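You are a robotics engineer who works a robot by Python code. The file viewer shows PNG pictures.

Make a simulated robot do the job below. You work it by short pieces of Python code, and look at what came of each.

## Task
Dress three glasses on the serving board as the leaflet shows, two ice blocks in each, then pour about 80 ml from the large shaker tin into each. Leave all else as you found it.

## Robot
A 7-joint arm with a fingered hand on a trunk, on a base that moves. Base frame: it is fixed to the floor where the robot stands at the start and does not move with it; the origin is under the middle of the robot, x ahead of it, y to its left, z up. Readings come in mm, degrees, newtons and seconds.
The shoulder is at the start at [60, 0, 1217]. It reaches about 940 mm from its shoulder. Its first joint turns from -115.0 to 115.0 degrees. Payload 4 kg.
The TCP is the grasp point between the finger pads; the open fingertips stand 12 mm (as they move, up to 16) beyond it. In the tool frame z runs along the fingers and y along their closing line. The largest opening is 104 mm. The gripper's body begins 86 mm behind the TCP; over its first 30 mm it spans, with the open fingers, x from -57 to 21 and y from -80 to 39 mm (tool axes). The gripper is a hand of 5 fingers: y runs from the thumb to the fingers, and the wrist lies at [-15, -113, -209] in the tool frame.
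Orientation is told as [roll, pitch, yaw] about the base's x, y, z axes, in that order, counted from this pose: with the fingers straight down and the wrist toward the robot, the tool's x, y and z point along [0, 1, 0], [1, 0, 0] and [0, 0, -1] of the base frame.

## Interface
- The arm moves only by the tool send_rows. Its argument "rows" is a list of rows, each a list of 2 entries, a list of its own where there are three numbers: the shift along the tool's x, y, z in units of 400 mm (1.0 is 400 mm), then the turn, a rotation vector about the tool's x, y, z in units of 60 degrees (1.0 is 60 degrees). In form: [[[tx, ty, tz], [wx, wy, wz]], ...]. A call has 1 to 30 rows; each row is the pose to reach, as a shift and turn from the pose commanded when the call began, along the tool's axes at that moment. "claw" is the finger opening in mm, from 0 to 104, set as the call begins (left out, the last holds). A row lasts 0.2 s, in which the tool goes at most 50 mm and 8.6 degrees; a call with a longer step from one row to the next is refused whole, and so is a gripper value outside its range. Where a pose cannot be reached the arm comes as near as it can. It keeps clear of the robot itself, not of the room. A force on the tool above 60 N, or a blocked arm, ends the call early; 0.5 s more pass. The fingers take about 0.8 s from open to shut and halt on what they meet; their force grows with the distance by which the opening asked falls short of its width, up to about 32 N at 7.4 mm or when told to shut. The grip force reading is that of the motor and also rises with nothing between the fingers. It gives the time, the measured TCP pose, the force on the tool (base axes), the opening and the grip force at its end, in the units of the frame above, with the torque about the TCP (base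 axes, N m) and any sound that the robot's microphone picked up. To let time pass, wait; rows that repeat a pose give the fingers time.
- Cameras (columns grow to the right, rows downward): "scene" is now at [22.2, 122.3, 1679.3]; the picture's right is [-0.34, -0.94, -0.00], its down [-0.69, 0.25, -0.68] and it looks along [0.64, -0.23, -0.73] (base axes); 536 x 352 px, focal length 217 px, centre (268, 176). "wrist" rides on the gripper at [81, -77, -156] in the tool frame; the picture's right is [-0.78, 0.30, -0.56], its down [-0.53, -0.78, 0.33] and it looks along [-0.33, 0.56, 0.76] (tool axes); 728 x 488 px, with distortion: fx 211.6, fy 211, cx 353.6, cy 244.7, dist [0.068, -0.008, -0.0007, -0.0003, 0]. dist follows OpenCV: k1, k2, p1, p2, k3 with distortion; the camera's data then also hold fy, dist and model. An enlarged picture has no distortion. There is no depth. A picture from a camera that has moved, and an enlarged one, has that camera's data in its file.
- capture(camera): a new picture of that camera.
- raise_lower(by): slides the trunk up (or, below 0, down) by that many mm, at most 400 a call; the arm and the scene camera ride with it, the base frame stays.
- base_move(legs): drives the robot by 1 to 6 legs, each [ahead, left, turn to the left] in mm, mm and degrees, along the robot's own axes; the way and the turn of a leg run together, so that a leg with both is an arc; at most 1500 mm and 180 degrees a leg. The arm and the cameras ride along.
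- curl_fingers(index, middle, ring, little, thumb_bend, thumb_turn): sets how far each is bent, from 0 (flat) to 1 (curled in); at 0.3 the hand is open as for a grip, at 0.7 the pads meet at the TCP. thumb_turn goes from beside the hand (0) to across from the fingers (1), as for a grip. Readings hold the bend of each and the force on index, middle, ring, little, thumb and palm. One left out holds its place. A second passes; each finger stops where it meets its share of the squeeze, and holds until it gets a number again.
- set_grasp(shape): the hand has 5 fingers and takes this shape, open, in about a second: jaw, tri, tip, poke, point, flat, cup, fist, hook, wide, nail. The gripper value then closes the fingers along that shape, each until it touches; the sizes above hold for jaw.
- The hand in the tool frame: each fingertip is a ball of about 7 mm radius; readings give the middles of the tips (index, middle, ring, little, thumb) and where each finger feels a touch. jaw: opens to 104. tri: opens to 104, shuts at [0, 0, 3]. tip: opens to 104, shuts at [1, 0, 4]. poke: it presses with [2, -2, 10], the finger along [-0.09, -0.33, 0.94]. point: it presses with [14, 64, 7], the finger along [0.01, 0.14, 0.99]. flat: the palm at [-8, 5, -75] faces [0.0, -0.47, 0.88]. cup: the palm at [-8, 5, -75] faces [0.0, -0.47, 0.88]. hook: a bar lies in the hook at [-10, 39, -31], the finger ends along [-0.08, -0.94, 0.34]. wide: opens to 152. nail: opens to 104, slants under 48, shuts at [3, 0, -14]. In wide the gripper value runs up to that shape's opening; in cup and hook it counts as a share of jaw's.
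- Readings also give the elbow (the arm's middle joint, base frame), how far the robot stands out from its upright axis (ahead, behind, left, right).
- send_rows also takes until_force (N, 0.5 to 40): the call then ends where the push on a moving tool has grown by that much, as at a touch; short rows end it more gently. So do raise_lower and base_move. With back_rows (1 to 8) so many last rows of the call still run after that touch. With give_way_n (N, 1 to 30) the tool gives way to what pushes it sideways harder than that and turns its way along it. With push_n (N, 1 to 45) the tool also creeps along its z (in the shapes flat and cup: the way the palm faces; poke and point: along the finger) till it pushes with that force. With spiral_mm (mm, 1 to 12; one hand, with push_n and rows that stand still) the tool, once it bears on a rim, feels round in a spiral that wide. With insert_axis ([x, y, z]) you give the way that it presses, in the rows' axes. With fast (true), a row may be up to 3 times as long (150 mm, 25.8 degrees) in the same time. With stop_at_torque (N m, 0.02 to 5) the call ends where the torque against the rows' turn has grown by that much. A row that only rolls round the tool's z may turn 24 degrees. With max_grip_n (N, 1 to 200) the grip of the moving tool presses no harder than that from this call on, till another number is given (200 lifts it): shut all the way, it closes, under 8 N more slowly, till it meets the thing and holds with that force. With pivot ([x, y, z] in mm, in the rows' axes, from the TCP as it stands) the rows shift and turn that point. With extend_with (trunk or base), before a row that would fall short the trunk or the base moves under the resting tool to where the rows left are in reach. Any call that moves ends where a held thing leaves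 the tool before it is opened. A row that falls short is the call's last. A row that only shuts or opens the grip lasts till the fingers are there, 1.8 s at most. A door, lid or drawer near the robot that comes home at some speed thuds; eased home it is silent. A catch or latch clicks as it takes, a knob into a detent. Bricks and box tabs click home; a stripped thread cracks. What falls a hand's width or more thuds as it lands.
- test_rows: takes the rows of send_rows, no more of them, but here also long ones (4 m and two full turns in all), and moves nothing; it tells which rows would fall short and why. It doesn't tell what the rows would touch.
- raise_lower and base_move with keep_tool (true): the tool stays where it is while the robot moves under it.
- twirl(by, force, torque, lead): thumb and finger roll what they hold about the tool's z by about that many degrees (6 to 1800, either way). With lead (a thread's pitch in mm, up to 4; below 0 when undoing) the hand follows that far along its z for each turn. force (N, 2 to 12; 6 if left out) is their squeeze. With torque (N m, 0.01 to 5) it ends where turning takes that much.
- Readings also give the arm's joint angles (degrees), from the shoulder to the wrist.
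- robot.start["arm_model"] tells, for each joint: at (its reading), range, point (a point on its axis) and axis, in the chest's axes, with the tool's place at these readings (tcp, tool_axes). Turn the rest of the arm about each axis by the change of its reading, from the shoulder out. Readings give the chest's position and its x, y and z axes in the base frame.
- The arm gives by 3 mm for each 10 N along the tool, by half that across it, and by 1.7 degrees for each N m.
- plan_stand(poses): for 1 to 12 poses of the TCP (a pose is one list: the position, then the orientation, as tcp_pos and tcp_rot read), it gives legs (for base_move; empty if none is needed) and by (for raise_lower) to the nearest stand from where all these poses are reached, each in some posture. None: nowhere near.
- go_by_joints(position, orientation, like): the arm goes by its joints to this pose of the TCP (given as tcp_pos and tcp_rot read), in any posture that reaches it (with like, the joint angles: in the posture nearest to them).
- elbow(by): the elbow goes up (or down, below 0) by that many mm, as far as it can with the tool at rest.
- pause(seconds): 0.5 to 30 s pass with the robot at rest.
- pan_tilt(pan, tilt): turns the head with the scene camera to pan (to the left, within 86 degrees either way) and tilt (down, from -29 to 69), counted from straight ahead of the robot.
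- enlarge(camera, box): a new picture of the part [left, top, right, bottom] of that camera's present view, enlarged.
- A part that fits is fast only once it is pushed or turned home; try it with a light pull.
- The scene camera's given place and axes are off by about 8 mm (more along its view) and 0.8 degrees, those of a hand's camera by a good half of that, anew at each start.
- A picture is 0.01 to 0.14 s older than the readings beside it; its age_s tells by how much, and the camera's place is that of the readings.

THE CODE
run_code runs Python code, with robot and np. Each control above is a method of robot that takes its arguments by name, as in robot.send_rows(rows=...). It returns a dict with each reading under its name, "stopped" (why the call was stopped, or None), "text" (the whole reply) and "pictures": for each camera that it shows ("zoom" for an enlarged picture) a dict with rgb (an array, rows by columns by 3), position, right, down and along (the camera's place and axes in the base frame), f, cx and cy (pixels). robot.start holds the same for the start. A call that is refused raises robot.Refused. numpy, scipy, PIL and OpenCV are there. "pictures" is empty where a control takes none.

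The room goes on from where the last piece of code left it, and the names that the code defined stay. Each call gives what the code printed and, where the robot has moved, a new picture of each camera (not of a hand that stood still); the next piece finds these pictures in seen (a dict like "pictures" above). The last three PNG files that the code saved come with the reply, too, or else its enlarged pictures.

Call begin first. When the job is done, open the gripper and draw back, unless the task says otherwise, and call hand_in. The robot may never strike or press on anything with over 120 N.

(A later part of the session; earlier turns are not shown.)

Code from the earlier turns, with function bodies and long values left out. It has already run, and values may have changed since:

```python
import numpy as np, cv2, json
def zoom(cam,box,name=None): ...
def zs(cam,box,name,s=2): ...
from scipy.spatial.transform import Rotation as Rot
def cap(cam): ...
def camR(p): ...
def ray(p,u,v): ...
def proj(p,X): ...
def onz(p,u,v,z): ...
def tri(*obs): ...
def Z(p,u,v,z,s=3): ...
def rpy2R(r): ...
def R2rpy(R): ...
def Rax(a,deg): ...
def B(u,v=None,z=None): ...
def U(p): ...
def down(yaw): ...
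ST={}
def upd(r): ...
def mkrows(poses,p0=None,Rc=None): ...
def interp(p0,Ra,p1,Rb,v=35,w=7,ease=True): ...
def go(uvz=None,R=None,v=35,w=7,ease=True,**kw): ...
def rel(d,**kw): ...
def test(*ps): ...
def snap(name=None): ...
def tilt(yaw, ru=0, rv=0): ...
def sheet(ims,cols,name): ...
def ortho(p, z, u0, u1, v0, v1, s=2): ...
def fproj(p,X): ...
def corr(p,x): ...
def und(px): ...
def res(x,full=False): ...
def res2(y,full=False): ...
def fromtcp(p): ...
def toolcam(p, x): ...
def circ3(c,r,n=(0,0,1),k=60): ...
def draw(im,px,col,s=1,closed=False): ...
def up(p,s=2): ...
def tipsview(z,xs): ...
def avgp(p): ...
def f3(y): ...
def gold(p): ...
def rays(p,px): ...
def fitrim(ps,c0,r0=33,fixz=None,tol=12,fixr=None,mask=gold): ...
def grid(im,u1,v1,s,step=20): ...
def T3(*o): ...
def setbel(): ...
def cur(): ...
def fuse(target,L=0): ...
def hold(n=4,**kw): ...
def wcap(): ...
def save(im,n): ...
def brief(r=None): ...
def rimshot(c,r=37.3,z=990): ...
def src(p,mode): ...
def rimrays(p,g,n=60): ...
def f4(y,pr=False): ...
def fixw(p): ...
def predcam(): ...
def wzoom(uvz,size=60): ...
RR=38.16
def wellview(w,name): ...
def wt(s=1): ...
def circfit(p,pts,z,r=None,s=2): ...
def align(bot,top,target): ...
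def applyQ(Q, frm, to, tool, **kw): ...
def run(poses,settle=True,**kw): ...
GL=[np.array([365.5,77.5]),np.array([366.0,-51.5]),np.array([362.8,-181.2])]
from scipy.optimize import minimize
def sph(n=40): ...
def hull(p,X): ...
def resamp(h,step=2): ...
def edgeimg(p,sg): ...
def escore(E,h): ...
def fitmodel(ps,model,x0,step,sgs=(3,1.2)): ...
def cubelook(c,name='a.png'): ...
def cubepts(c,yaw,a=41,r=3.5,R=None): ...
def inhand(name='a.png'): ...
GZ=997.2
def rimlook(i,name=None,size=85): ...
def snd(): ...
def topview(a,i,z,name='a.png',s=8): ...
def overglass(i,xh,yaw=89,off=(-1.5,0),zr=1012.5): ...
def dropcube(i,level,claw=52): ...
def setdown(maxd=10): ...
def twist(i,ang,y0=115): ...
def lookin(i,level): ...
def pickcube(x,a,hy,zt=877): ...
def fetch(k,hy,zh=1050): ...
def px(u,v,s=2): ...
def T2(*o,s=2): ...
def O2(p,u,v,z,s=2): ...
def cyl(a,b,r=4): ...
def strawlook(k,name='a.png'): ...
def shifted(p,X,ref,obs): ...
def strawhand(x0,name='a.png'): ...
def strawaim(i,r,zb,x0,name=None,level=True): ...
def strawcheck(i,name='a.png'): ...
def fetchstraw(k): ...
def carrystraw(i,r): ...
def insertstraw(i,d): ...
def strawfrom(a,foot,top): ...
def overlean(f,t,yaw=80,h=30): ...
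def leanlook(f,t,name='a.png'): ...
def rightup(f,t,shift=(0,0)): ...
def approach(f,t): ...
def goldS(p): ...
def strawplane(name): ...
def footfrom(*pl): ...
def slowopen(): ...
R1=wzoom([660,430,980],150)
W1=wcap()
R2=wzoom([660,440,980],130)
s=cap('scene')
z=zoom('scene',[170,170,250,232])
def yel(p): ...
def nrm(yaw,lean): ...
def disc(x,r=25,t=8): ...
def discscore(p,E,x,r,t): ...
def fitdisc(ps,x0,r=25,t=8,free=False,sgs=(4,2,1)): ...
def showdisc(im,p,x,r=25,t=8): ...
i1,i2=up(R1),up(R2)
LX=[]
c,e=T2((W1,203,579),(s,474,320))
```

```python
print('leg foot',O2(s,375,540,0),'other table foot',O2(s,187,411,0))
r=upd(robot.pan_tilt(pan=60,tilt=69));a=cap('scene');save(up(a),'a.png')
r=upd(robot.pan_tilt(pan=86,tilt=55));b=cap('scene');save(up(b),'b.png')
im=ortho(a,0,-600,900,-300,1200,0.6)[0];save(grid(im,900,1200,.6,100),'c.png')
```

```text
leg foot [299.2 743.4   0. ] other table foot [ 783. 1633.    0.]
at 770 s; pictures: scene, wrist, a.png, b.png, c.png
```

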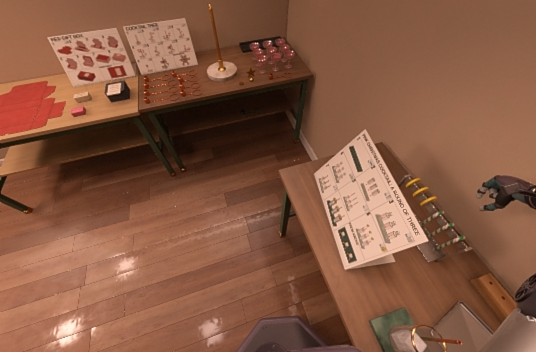

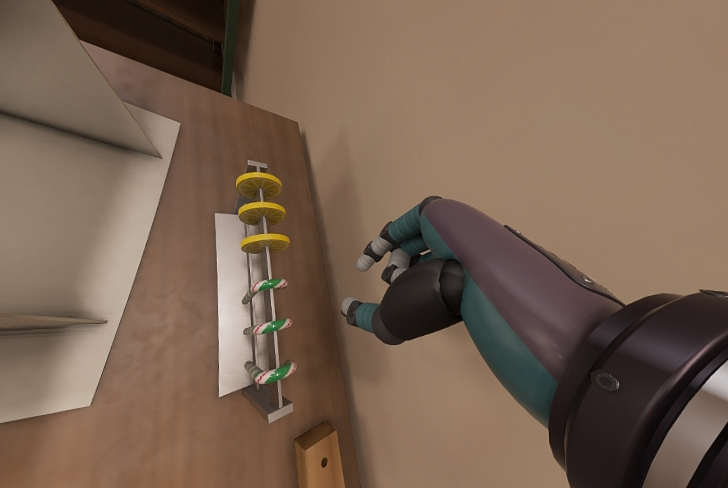

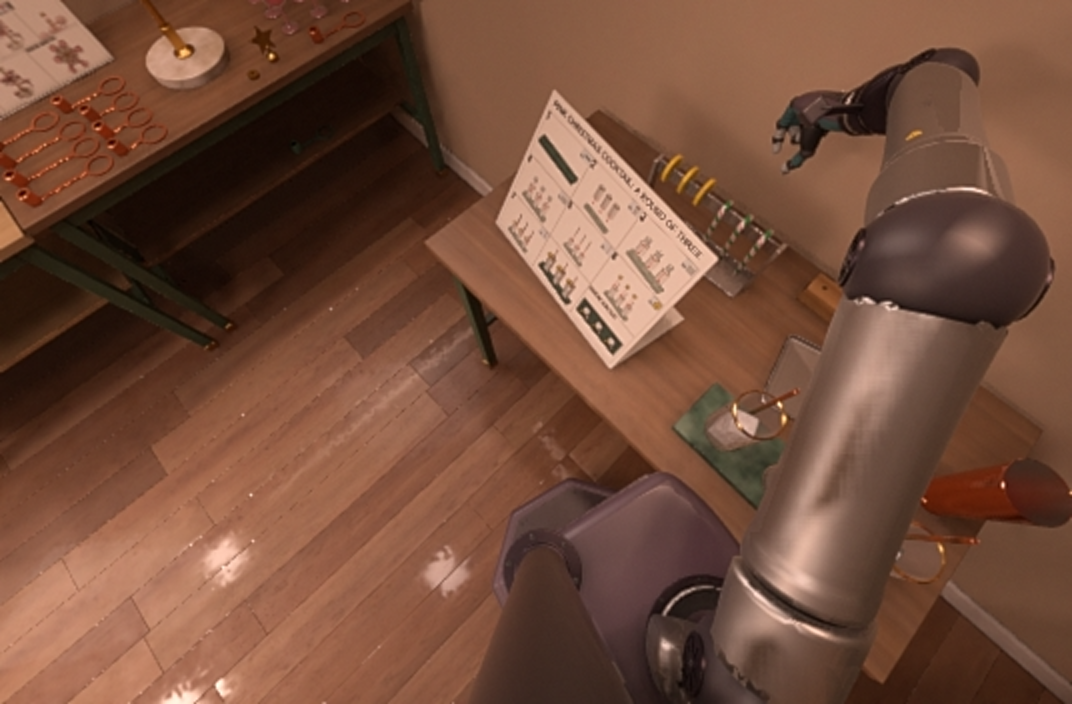

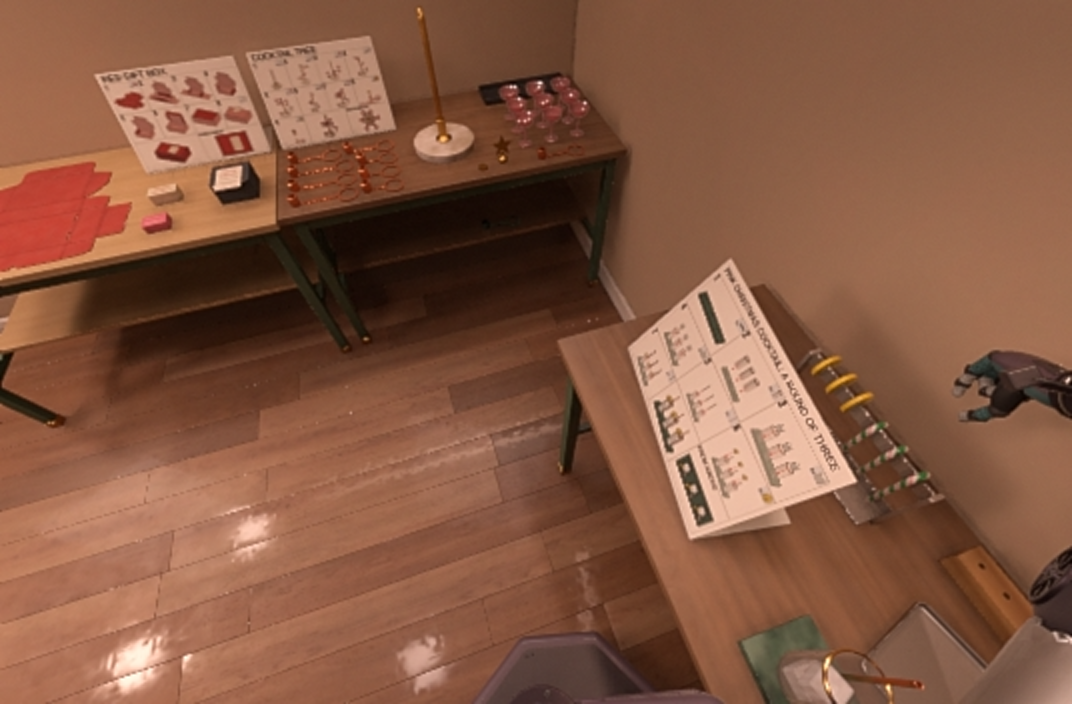

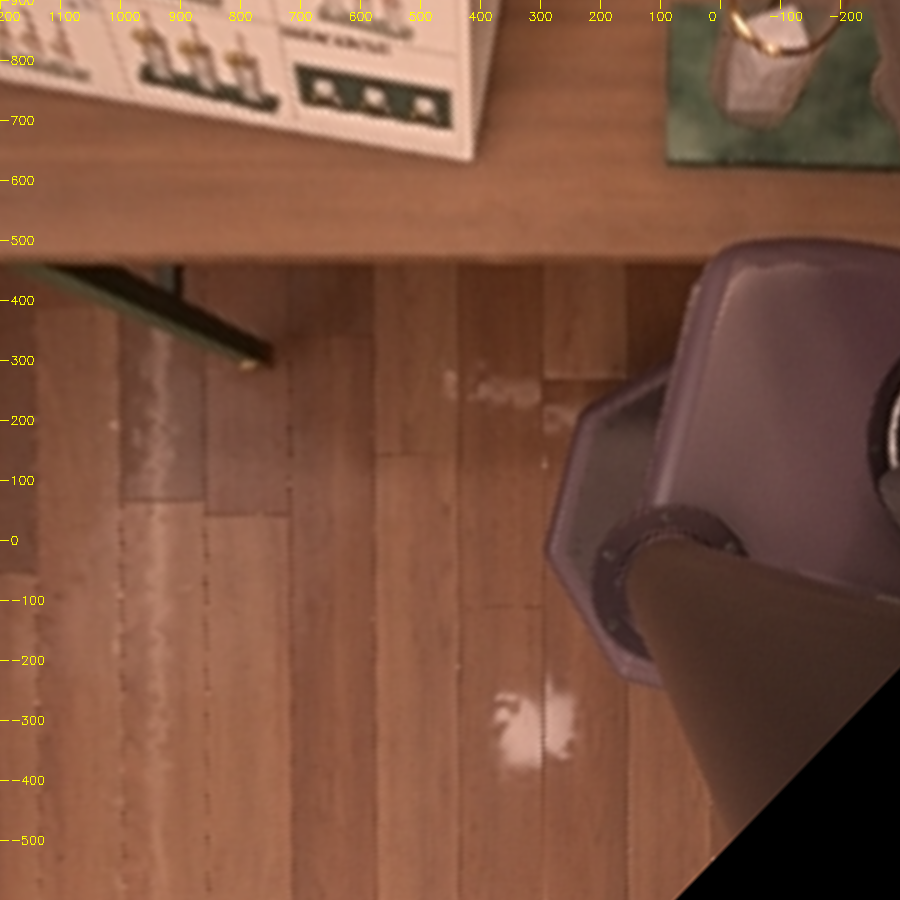

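```python
upd(robot.pan_tilt(pan=5,tilt=55))
r=upd(robot.raise_lower(by=90));print(r['stopped']);setbel();brief()
r=upd(robot.base_move(legs=[[-115,221,0]]));print(r['stopped']);upd(robot.pause(seconds=1));setbel();brief();print(ST['robot x, y, heading'],U(ST['chest position']))
def tl(yaw,t): return down(yaw)@Rax([0,1,0],-t)   # hand leans toward its +x side
print(U(tl(90,12)[:,2])*100)
print(test(([647,405,1100],tl(90,12)),([647,485,1060],tl(90,12)),([647,485,1005],tl(90,12)),([647,485,1200],tl(90,12)),([500,200,1200],tl(70,12)),([338,108,1150],tl(45,12)),([338,108,1015],tl(45,12)),([339,-25,1015],tl(45,12)),([335,-154,1015],tl(45,12))))
```

```text
None
t 773.5 stop None uvz [ 690.1  330.2 1188.1] bel [ 690.1  330.2 1188.1] rpyT [ 0.  -0.1 55. ] F [0.5, 0.0, -1.0] w 26.7 ff [0.0, 0.0, 0.0, 0.0, 0.1, 0.0] J [-44, 57, -18, 51, -134, -47, 125] elb [ 309.  133. 1498.] []
None
t 776.7 stop None uvz [ 632.8  573.  1189.5] bel [ 632.8  573.  1189.5] rpyT [-0.1 -0.1 55.1] F [0.2, -0.3, -0.4] w 26.7 ff [0.0, 0.1, 0.0, 0.0, 0.1, 0.0] J [-44, 57, -18, 52, -134, -47, 125] elb [ 255.  378. 1498.] []
[-114.2, 220.2, 0.2] [ -53.   244.3 1308.2]
[ 20.8   0.  -97.8]
every row is in reach
fingertips at the last pose, as now bent (base frame): [[373.0, -51.0, 1010.0], [359.0, -69.0, 1061.0], [369.0, -80.0, 1074.0], [378.0, -87.0, 1082.0], [352.0, -86.0, 1011.0]]
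at 777 s; pictures: scene, wrist
```

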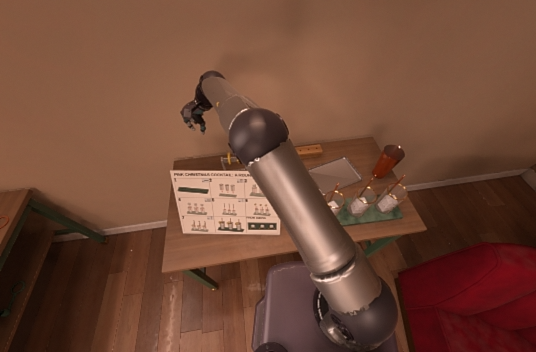

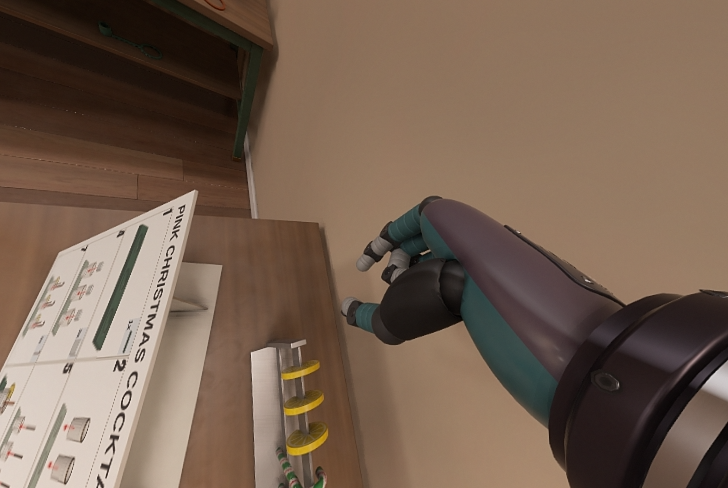

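```python
go([647,405,1160],tl(90,12));brief()
go([647,405.3,1050],tl(90,12));brief()
hold(4,claw=20,max_grip_n=5)
a=wzoom([647,435,990],85);im=up(a)
for v in (405.3,445.3,485.3): showdisc(im,a,[647,v,988,90,0],27,7)
save(im,'a.png');W3=wcap()
print(U(W3['position']))
```

```text
t 779.3 stop None uvz [ 645.8  406.2 1159.6] bel [ 646.4  405.6 1159.8] rpyT [-12.   -0.2  90. ] F [0.0, 0.5, 0.1] w 26.7 ff [0.1, 0.1, 0.1, 0.0, 0.0, 0.1] J [-22, 56, -6, 56, -132, -61, 70] elb [ 292.  270. 1500.] []
t 781.5 stop None uvz [ 648.3  405.7 1048.4] bel [ 647.5  405.4 1049.4] rpyT [-12.   -0.2  90. ] F [0.8, 0.1, -0.9] w 26.7 ff [0.1, 0.1, 0.0, 0.0, 0.1, 0.1] J [-21, 67, -3, 55, -129, -54, 62] elb [ 322.  271. 1443.] []
[ 538.2  328.1 1174. ]
at 783 s; pictures: scene, wrist, a.png
```

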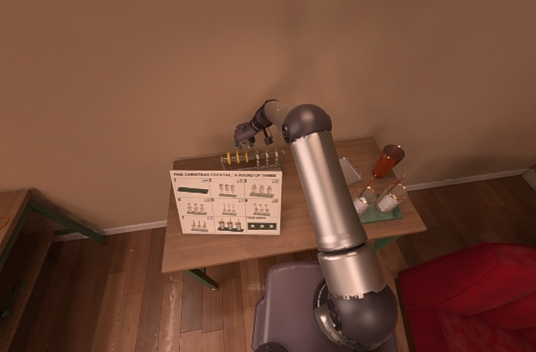

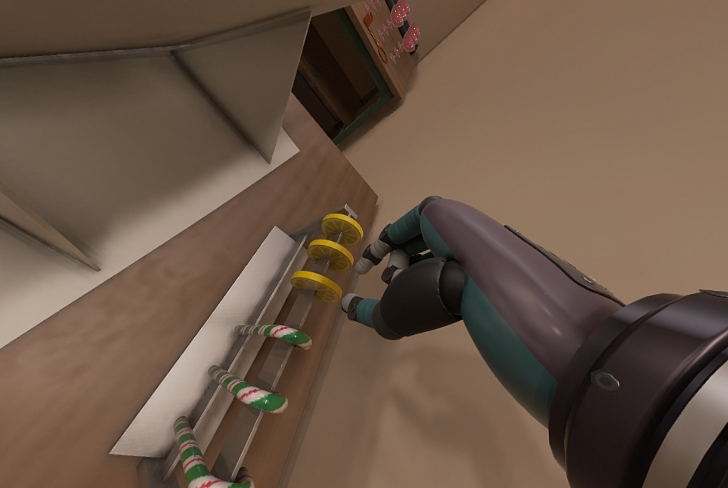

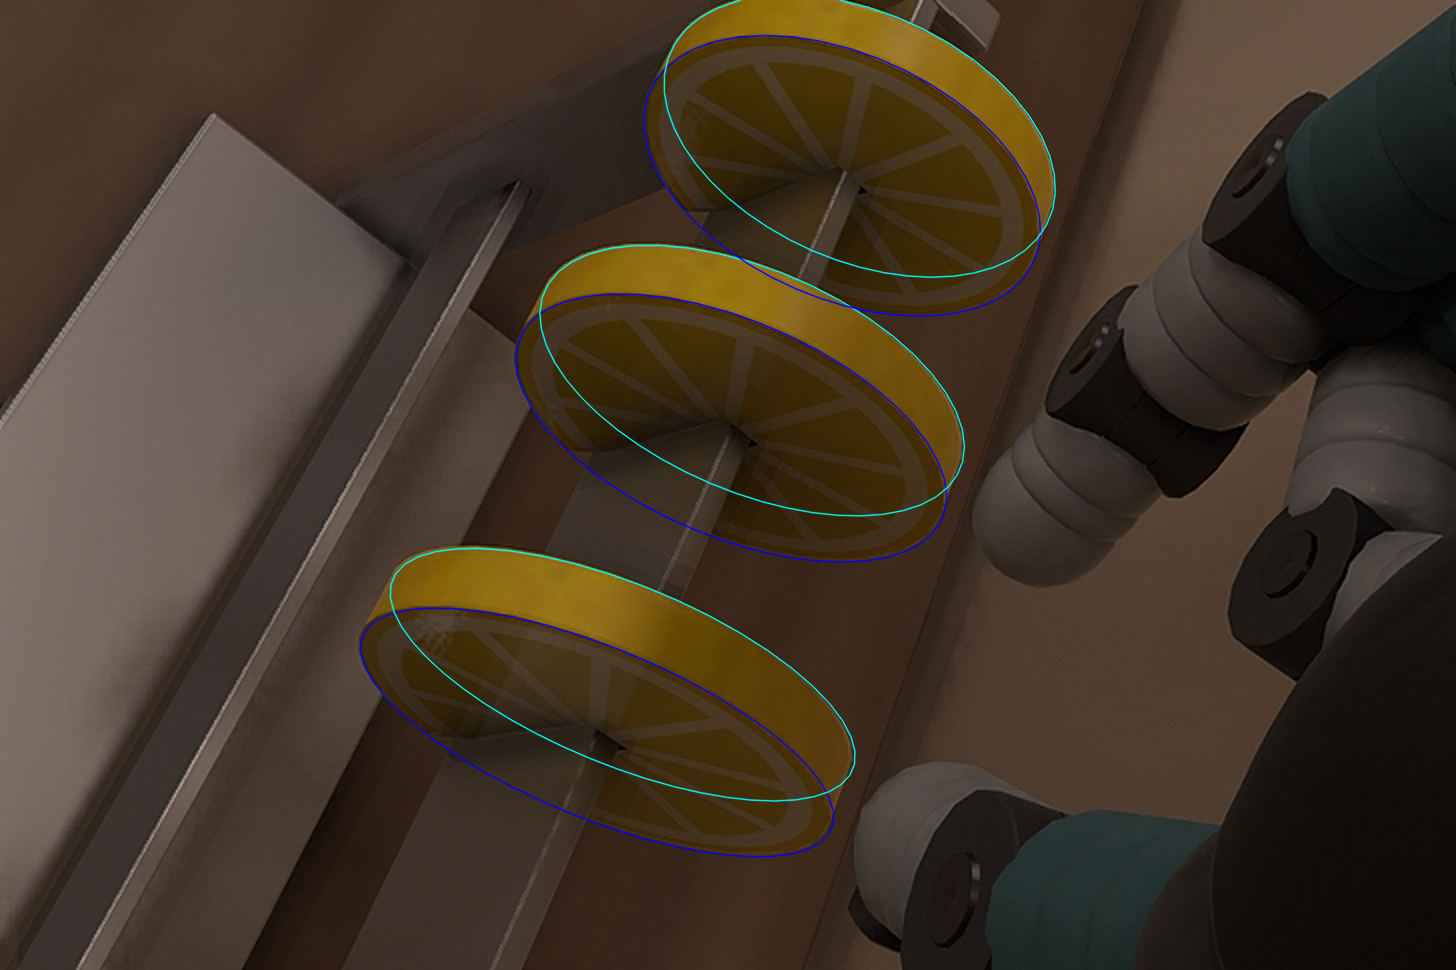

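```python
PC=np.array([0.5,-0.6,3.5])
def tcpfor(P,R,pc=PC): return np.array(P,float)-U(R@pc)
def fitd2(a,x0,idx=(0,1),sgs=(3,1.2)):
    x0=np.array(x0,float);idx=list(idx);y=x0[idx].copy();step=np.array([1,1,1,2,2.])[idx]
    def full(y): x=x0.copy();x[idx]=y;return x
    for sg in sgs:
        E=edgeimg(a,sg);f=lambda y:-discscore(a,E,full(y),27,7)
        o=minimize(f,y,method='Nelder-Mead',options=dict(initial_simplex=np.r_[[y],y+np.diag(step)*sg/2],xatol=.03,fatol=1e-4));y=o.x
    return full(y),-o.fun
def intool(p,P): t,R=p['tool'];return R.T@(B(P)-t)
RL=tl(90,12)
x,sc=fitd2(a,[647,405.3,988,90,0]);print(x,sc,U(a['tool'][0]),U(cur()[0]))
go(tcpfor([646,405.3,1005],RL),RL,v=10,until_force=3);brief()
a=wzoom([647,405,997],60);x,sc=fitd2(a,[647,405.3,988,90,0]);im=up(a);showdisc(im,a,x,27,7);save(im,'a.png')
print(x,sc,'centre in tool',intool(a,x[:3]),'pinch pt',intool(a,x[:3]+[0,0,17]),ST['fingertips'])
```

```text
[646.7 405.3 988.   90.    0. ] 0.8624072526479938 [ 648.5  405.5 1048.8] [ 647.5  405.4 1049.4]
t 785.6 stop None uvz [ 645.5  406.8 1008.8] bel [ 645.7  406.2 1008.6] rpyT [-12.   -0.2  90. ] F [0.4, -0.1, -0.5] w 19.2 ff [0.1, 0.0, 0.1, 0.1, 0.0, 0.0] J [-21, 71, -3, 54, -128, -51, 60] elb [ 332.  272. 1421.] []
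[645.6 405.6 988.   90.    0. ] 0.6897727536211893 centre in tool [ 4.9 -1.  20.3] pinch pt [ 1.4 -1.   3.7] [[0.6, 16.9, 3.5], [-8.6, -3.7, -46.9], [-24.3, -6.8, -55.9], [-37.2, -8.3, -62.6], [-0.2, -17.8, 3.3]]
at 786 s; pictures: scene, wrist, a.png
```

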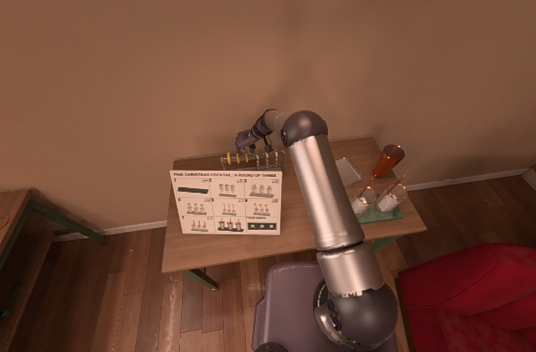

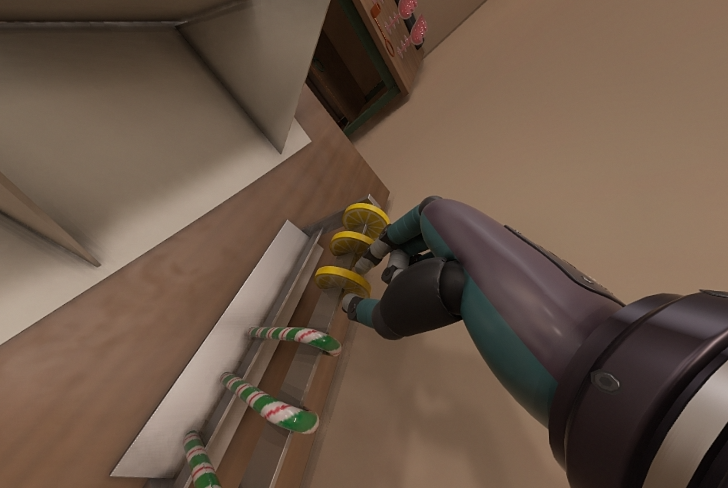

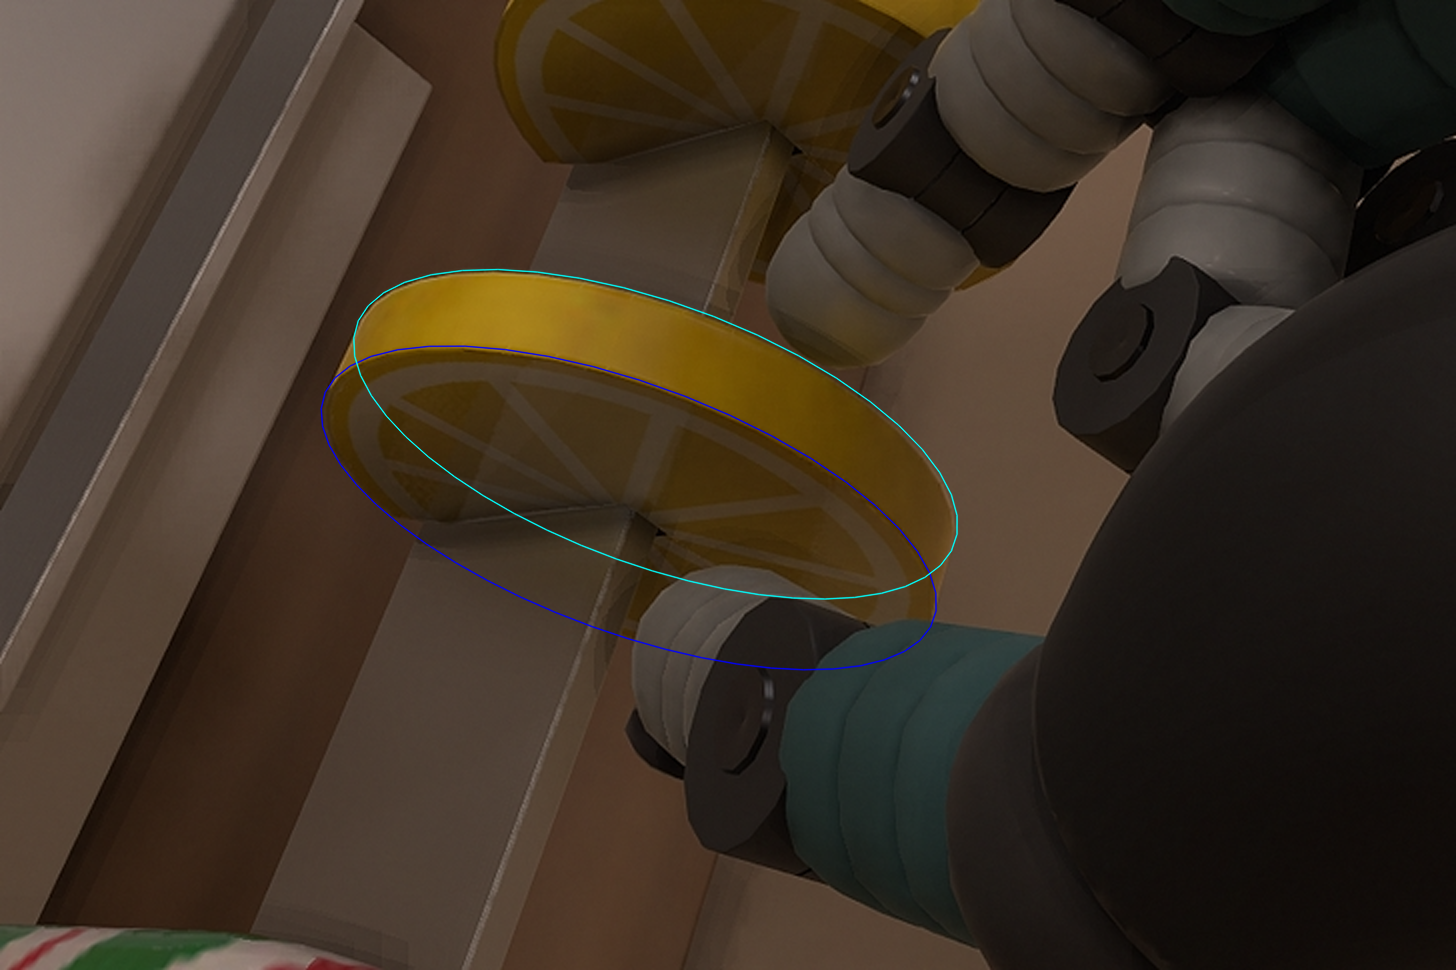

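```python
hold(8,claw=0,max_grip_n=5);brief();print(ST['fingertips'])
a0=wzoom([647,405,997],60)
rel([0,0,45],v=5);brief();print(ST['fingertips'])
a=wzoom(U(cur()[0])-[0,0,12],60)
t,R=a['tool'];c=U(t+R@np.array([4.9,-.8,20.3]))
x,sc=fitd2(a,[*c,90,0],idx=(0,2,3,4));im=up(a);showdisc(im,a,x,27,7);save(im,'a.png');print(x,sc,intool(a,x[:3]))
```

```text
t 788.0 stop None uvz [ 645.5  406.7 1008.8] bel [ 645.7  406.2 1008.6] rpyT [-12.   -0.2  90. ] F [0.1, 0.3, -0.4] w 2.5 ff [4.8, 0.0, 0.1, 0.0, 4.9, 0.1] J [-21, 71, -3, 54, -128, -51, 60] elb [ 332.  272. 1421.] ['touch: [[0.8, 4.4, 4.4], -, -, -, [-0.5, -3.4, 2.8]]']
[[0.9, 8.6, 4.1], [-8.0, -3.1, -57.1], [-24.9, -5.7, -64.0], [-37.5, -5.9, -68.7], [0.2, -9.1, 2.1]]
t 791.9 stop None uvz [ 646.7  406.9 1054.6] bel [ 645.9  406.4 1053.9] rpyT [-12.   -0.2  90. ] F [0.5, 0.7, -0.4] w 2.5 ff [4.7, 0.1, 0.0, 0.1, 4.8, 0.0] J [-21, 66, -3, 56, -129, -53, 62] elb [ 318.  270. 1452.] ['touch: [[1.1, 3.7, 4.7], -, -, -, [0.3, -2.3, 3.2]]']
[[0.9, 8.6, 4.1], [-8.0, -3.1, -57.1], [-24.9, -5.7, -64.0], [-37.5, -5.9, -68.7], [0.2, -9.1, 2.1]]
[ 645.5  405.6 1033.5   94.6   -1.3] 0.72310928317764 [ 5.3 -0.8 19.8]
at 792 s; pictures: scene, wrist, a.png
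```

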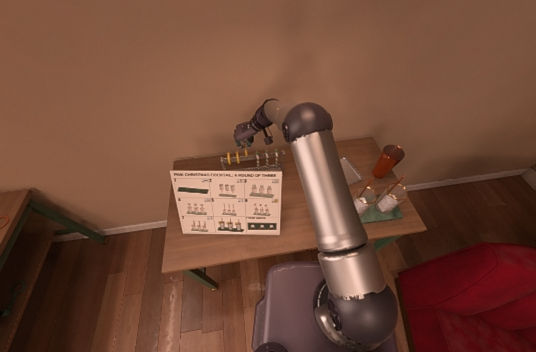

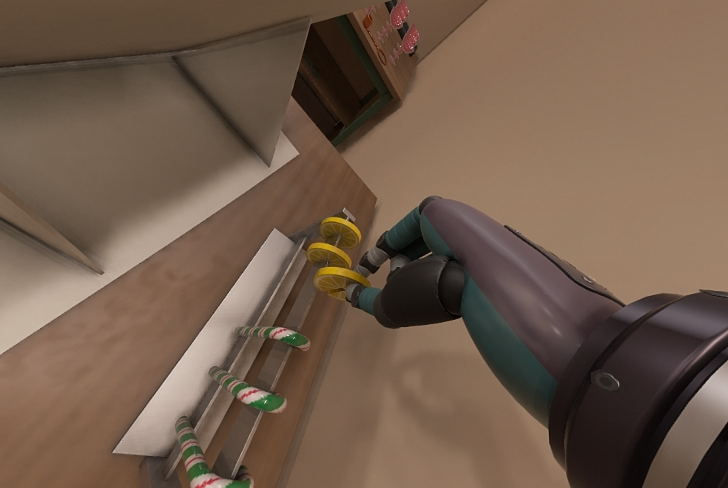

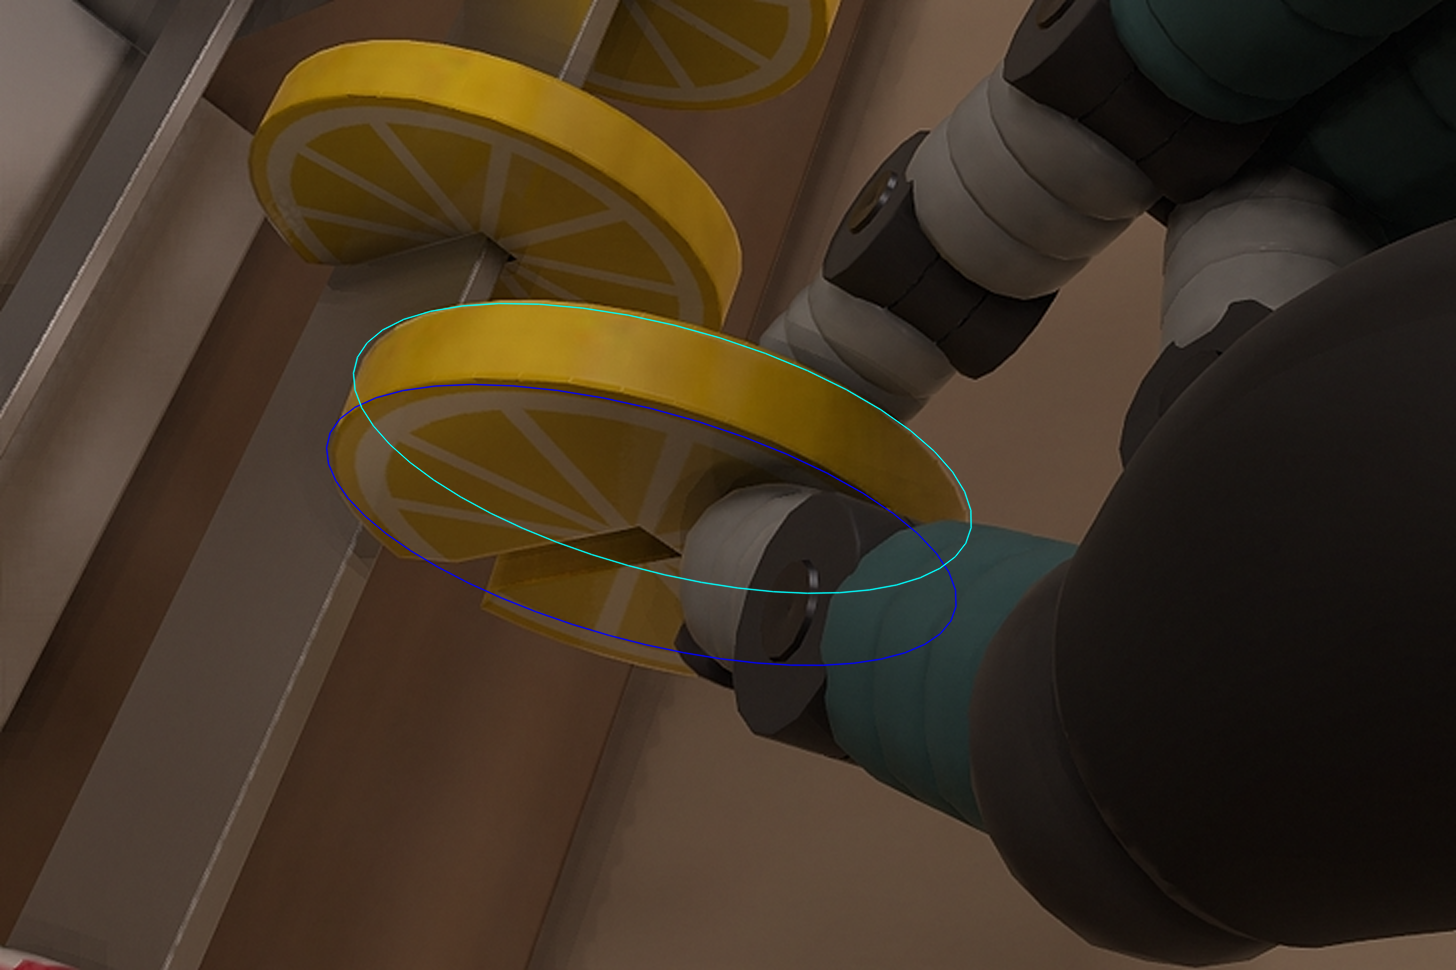

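```python
def fitd3(a,x0,idx=(0,2,3,4),starts=((0,0),(0,-5),(4,-5),(4,0),(-4,0),(-4,-5),(0,-10),(4,-10))):
    best=None
    for dy,dl in starts:
        x=np.array(x0,float);x[3]+=dy;x[4]+=dl
        r=fitd2(a,x,idx,sgs=(2.5,1.2))
        if best is None or r[1]>best[1]: best=r
    return best
x,sc=fitd3(a,[*c,90,0],idx=(0,1,2,3,4));im=up(a);showdisc(im,a,x,27,7);save(im,'a.png');print(x,sc,intool(a,x[:3]))
def onplane(p,u,v,P,n,s=2):
    o,d=ray(p,*px(u,v,s));o=U(o);d=U(d);return o+d*((np.array(P)-o)@n)/(d@n)
n=nrm(x[3],x[4])
for q in [(640,527),(682,555),(440,561),(483,607)]: print(onplane(a,*q,x[:3]-3.5*n,n)-(x[:3]-3.5*n))
```

```text
[ 648.   406.4 1030.5   91.1   -3.3] 0.7737122948473756 [ 3.5 -0.  23.2]
[-2.4  0.1  2.9]
[2.6 0.2 3.1]
[ -3.1  -1.4 -22.9]
[  5.2  -1.4 -26. ]
at 792 s; pictures: a.png
```

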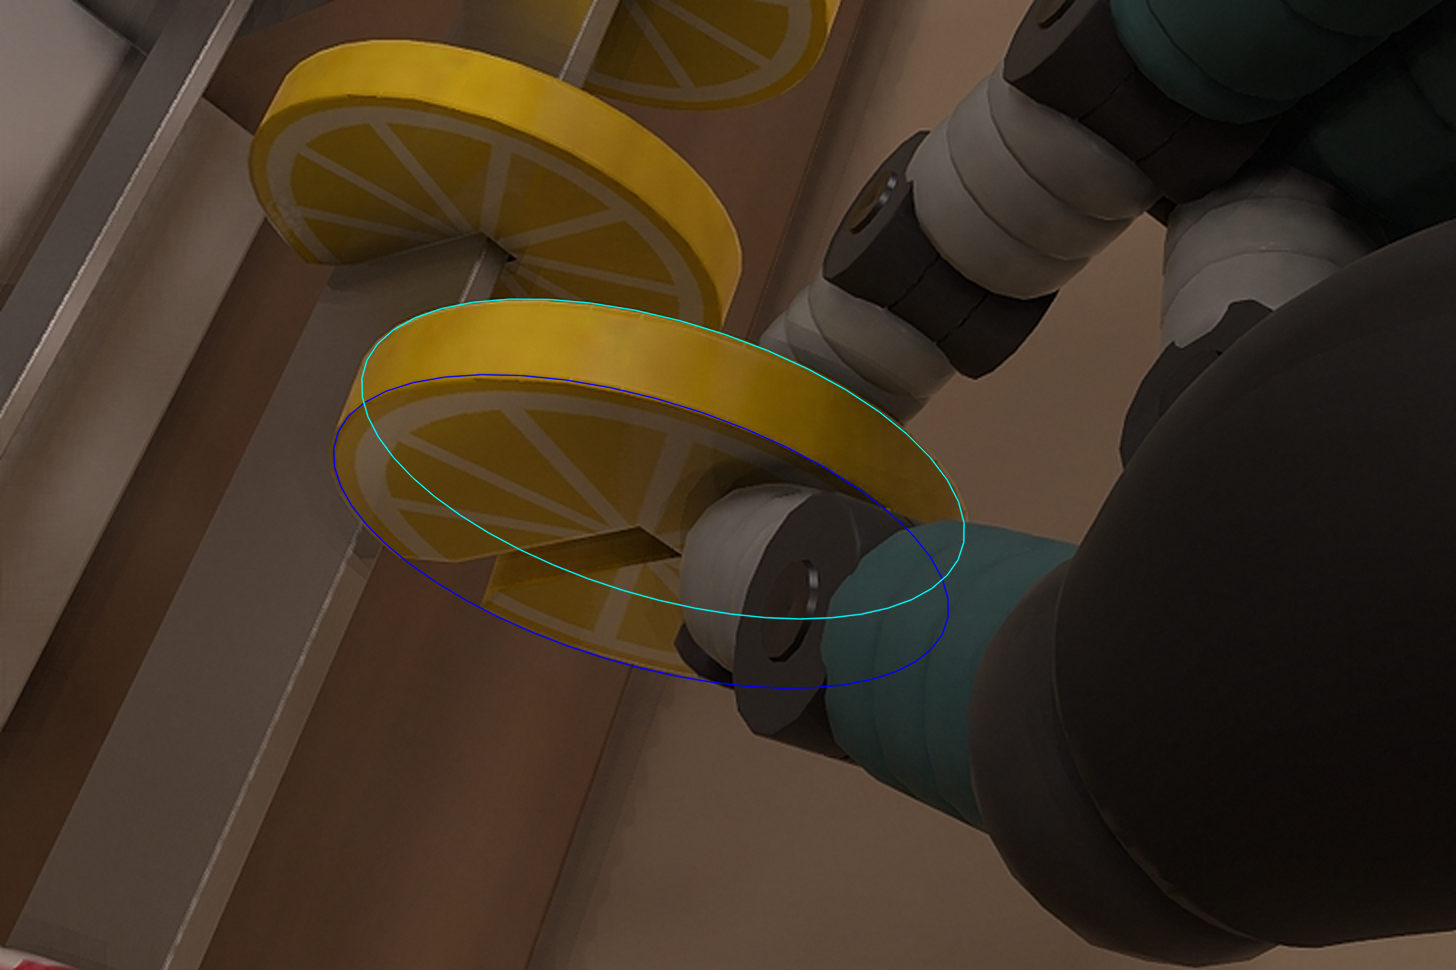

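```python
def tips(): f=np.array(ST['fingertips']);return f[0],f[4]
def heldisc(a,y,mid):
    # y: centre x,z in tool; normal slopes nx,nz ; mid-plane passes through pinch middle
    n=np.array([y[2],1,y[3]]);n/=np.linalg.norm(n)
    c=np.array([y[0],0,y[1]]);c[1]=mid[1]-(n[0]*(c[0]-mid[0])+n[2]*(c[2]-mid[2]))/n[1]
    return c,n
def todisc(a,c,n):
    t,R=a['tool'];C=U(t+R@c);N=U(R@n);return np.r_[C,np.degrees(np.arctan2(N[1],N[0])),np.degrees(np.arcsin(N[2]))]
def fitheld(a,y0=(4.9,20.3)):
    i,t=tips();mid=(i+t)/2;d=(i-t)/(i-t)[1];best=None
    Es=[edgeimg(a,sg) for sg in (2.5,1.2)]
    for dz in (0,-.04,.04):
      for dc in (0,1.5):
        y=np.array([y0[0],y0[1]+dc,d[0],d[2]+dz])
        for E,sg in zip(Es,(2.5,1.2)):
            f=lambda y:-discscore(a,E,todisc(a,*heldisc(a,y,mid)),27,7)
            o=minimize(f,y,method='Nelder-Mead',options=dict(initial_simplex=np.r_[[y],y+np.diag([1,1,.03,.03])*sg/2],xatol=.005,fatol=1e-4));y=o.x
        if best is None or o.fun<best[0]: best=(o.fun,y)
    c,n=heldisc(a,best[1],mid);return c,n,-best[0]
def bright(im,g=1.7): return np.clip(im.astype(float)*g,0,255).astype(np.uint8)
c,n,sc=fitheld(a);x=todisc(a,c,n);print(c,n*100,sc,x)
im=bright(up(a));showdisc(im,a,x,27,7);save(im,'a.png')
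N=nrm(x[3],x[4])
for q in [(640,527),(682,555),(455,561),(400,556),(495,597),(483,607)]: print(onplane(a,*q,x[:3]-3.5*N,N)-(x[:3]-3.5*N))
```

```text
[ 4.6 -1.2 20.9] [ 3.7 99.8  4.3] 0.7705724119148194 [ 646.4  405.2 1032.6   91.5   -2.7]
[-2.6  0.1  3.2]
[2.4 0.2 3.3]
[ -2.6  -1.1 -21. ]
[ -4.8  -1.4 -26.3]
[  4.1  -1.  -22.8]
[  5.4  -1.1 -26. ]
at 792 s; pictures: a.png
```

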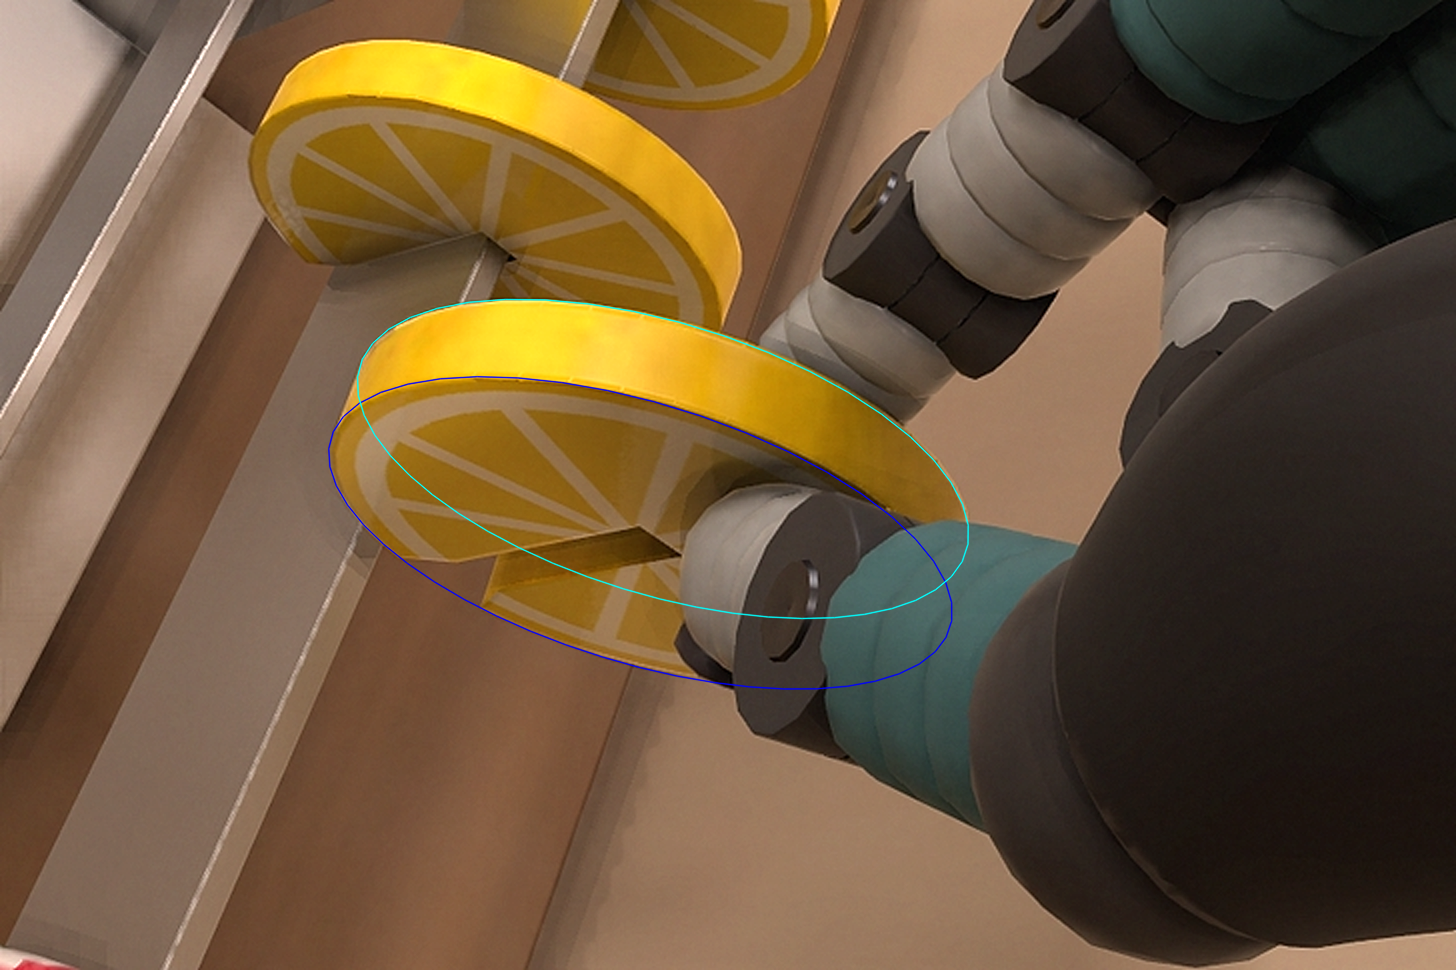

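```python
LC,LN=c,n
def leanR(yaw,t,n):
    # hand pose with the held disc's normal level and at azimuth yaw
    R=tl(yaw,t);N=R@n;Nt=B(nrm(yaw,0));ax=np.cross(N,Nt);return Rot.from_rotvec(ax/np.linalg.norm(ax)*np.arcsin(np.linalg.norm(ax))).as_matrix()@R
rel([0,0,140],v=25)
go([560,150,1195],tl(65,12),v=30,w=5)
RP=leanR(45,12,LN);dL=np.array([-1,1])/2**.5
i=2;P=np.r_[GL[i]+RR*dL,1140]
go(tcpfor(P,RP,LC),RP,v=30,w=5);brief()
P[2]=1085;go(tcpfor(P,RP,LC),RP,v=15);brief()
a=wzoom([*GL[i],1030],130);save(up(a),'a.png')
```

```text
t 804.3 stop None uvz [ 335.  -154.8 1162. ] bel [ 335.1 -154.5 1161.6] rpyT [-11.9  -2.5  43.6] F [0.1, 0.4, -0.6] w 2.4 ff [4.5, 0.1, 0.0, 0.0, 4.5, 0.0] J [34, 41, -22, 88, -120, -72, 37] elb [ 157.   56. 1571.] ['touch: [[1.1, 4.0, 3.9], -, -, -, [0.9, -2.6, 2.7]]']
t 806.3 stop None uvz [ 335.5 -154.5 1106.7] bel [ 335.3 -154.4 1106.5] rpyT [-12.   -2.9  43.6] F [0.5, 0.5, 0.0] w 2.4 ff [4.5, 0.0, 0.0, 0.0, 4.5, 0.0] J [35, 47, -21, 89, -117, -68, 31] elb [ 170.   36. 1545.] ['touch: [[0.7, 3.6, 4.1], -, -, -, [1.6, -3.5, 3.2]]']
at 806 s; pictures: scene, wrist, a.png
```

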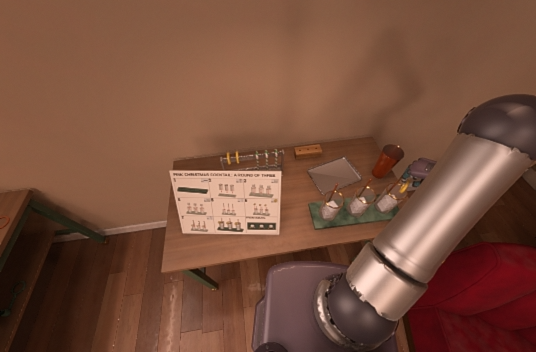

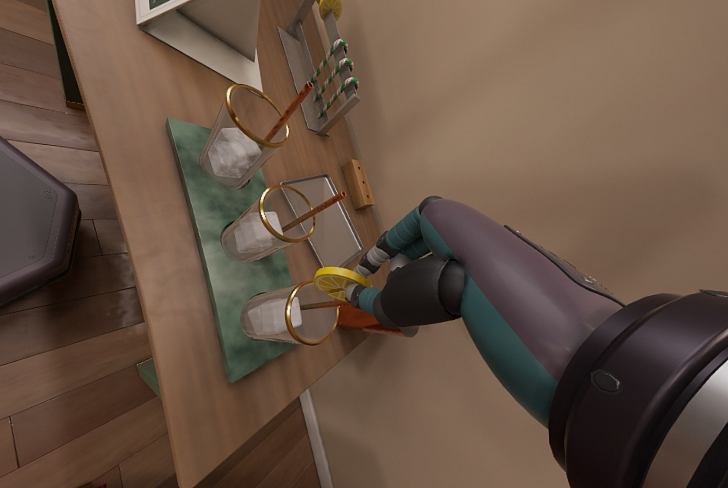

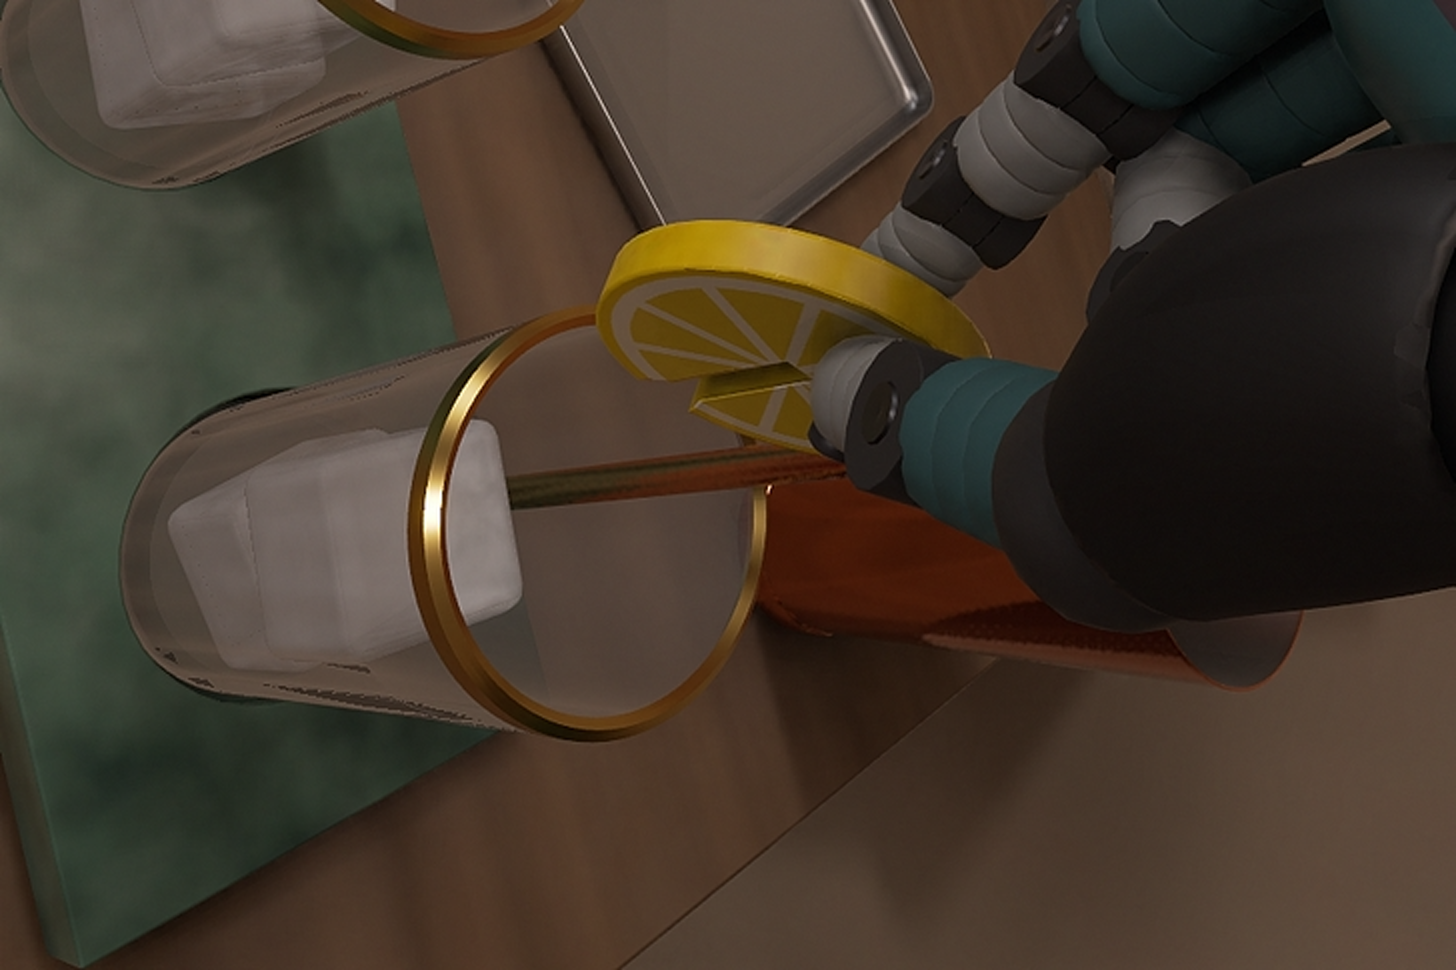

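```python
def rimfit(a,i,excl=(),fixz=GZ):
    def m(p):
        k=gold(p).astype(np.uint8)
        for X in excl:
            z=np.zeros_like(k);cv2.fillConvexPoly(z,np.round(hull(p,X)).astype(np.int32),1);k[cv2.dilate(z,np.ones((13,13),np.uint8))>0]=0
        return k>0
    return fitrim([a],[*GL[i],GZ],RR,fixz=fixz,fixr=RR,tol=6,mask=m)[0]
def lemlook(i,name='a.png'):
    a=wzoom([*(GL[i]+[-8,8]),1010],85);c,n,sc=fitheld(a,(LC[0],LC[2]));x=todisc(a,c,n)
    g=rimfit(a,i,[disc(x,27,7),cyl([*(GL[i]+[26,-3]),940],[*(GL[i]+[26,-3]),1072],5)])
    im=bright(up(a),1.4);showdisc(im,a,x,27,7);draw(im,fproj(a,B(circ3(g[:3],RR))),(0,0,255),2)
    if name:save(im,name)
    d=x[:2]-g[:2];print('held',c,n*100,round(sc,2),'disc',x,'rim',g[:2],'r',np.hypot(*d).round(2),'az',np.degrees(np.arctan2(d[1],d[0])).round(1))
    return a,x,g
P[2]=1034;go(tcpfor(P,RP,LC),RP,v=10);brief()
a,x,g=lemlook(2)
print(rimfit(a,2,[disc(x,27,7)],fixz=None))
```

```text
t 808.8 stop None uvz [ 333.7 -155.  1057.7] bel [ 334.8 -154.5 1055.9] rpyT [-12.   -3.   43.2] F [0.8, 0.1, -0.3] w 2.4 ff [4.5, 0.0, 0.0, 0.1, 4.5, 0.1] J [37, 53, -18, 89, -114, -65, 26] elb [ 178.   13. 1520.] ['touch: [[1.1, 4.2, 4.1], -, -, -, [1.7, -3.2, 3.3]]']
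held [ 4.9 -1.5 20.6] [ 2.9 99.9  4.1] 0.78 disc [ 333.9 -154.6 1035.7   44.4    0.3] rim [ 362.7 -183.3] r 40.69 az 135.2
[ 356.7 -179.3 1005.9   38.2]
at 809 s; pictures: scene, wrist, a.png
```

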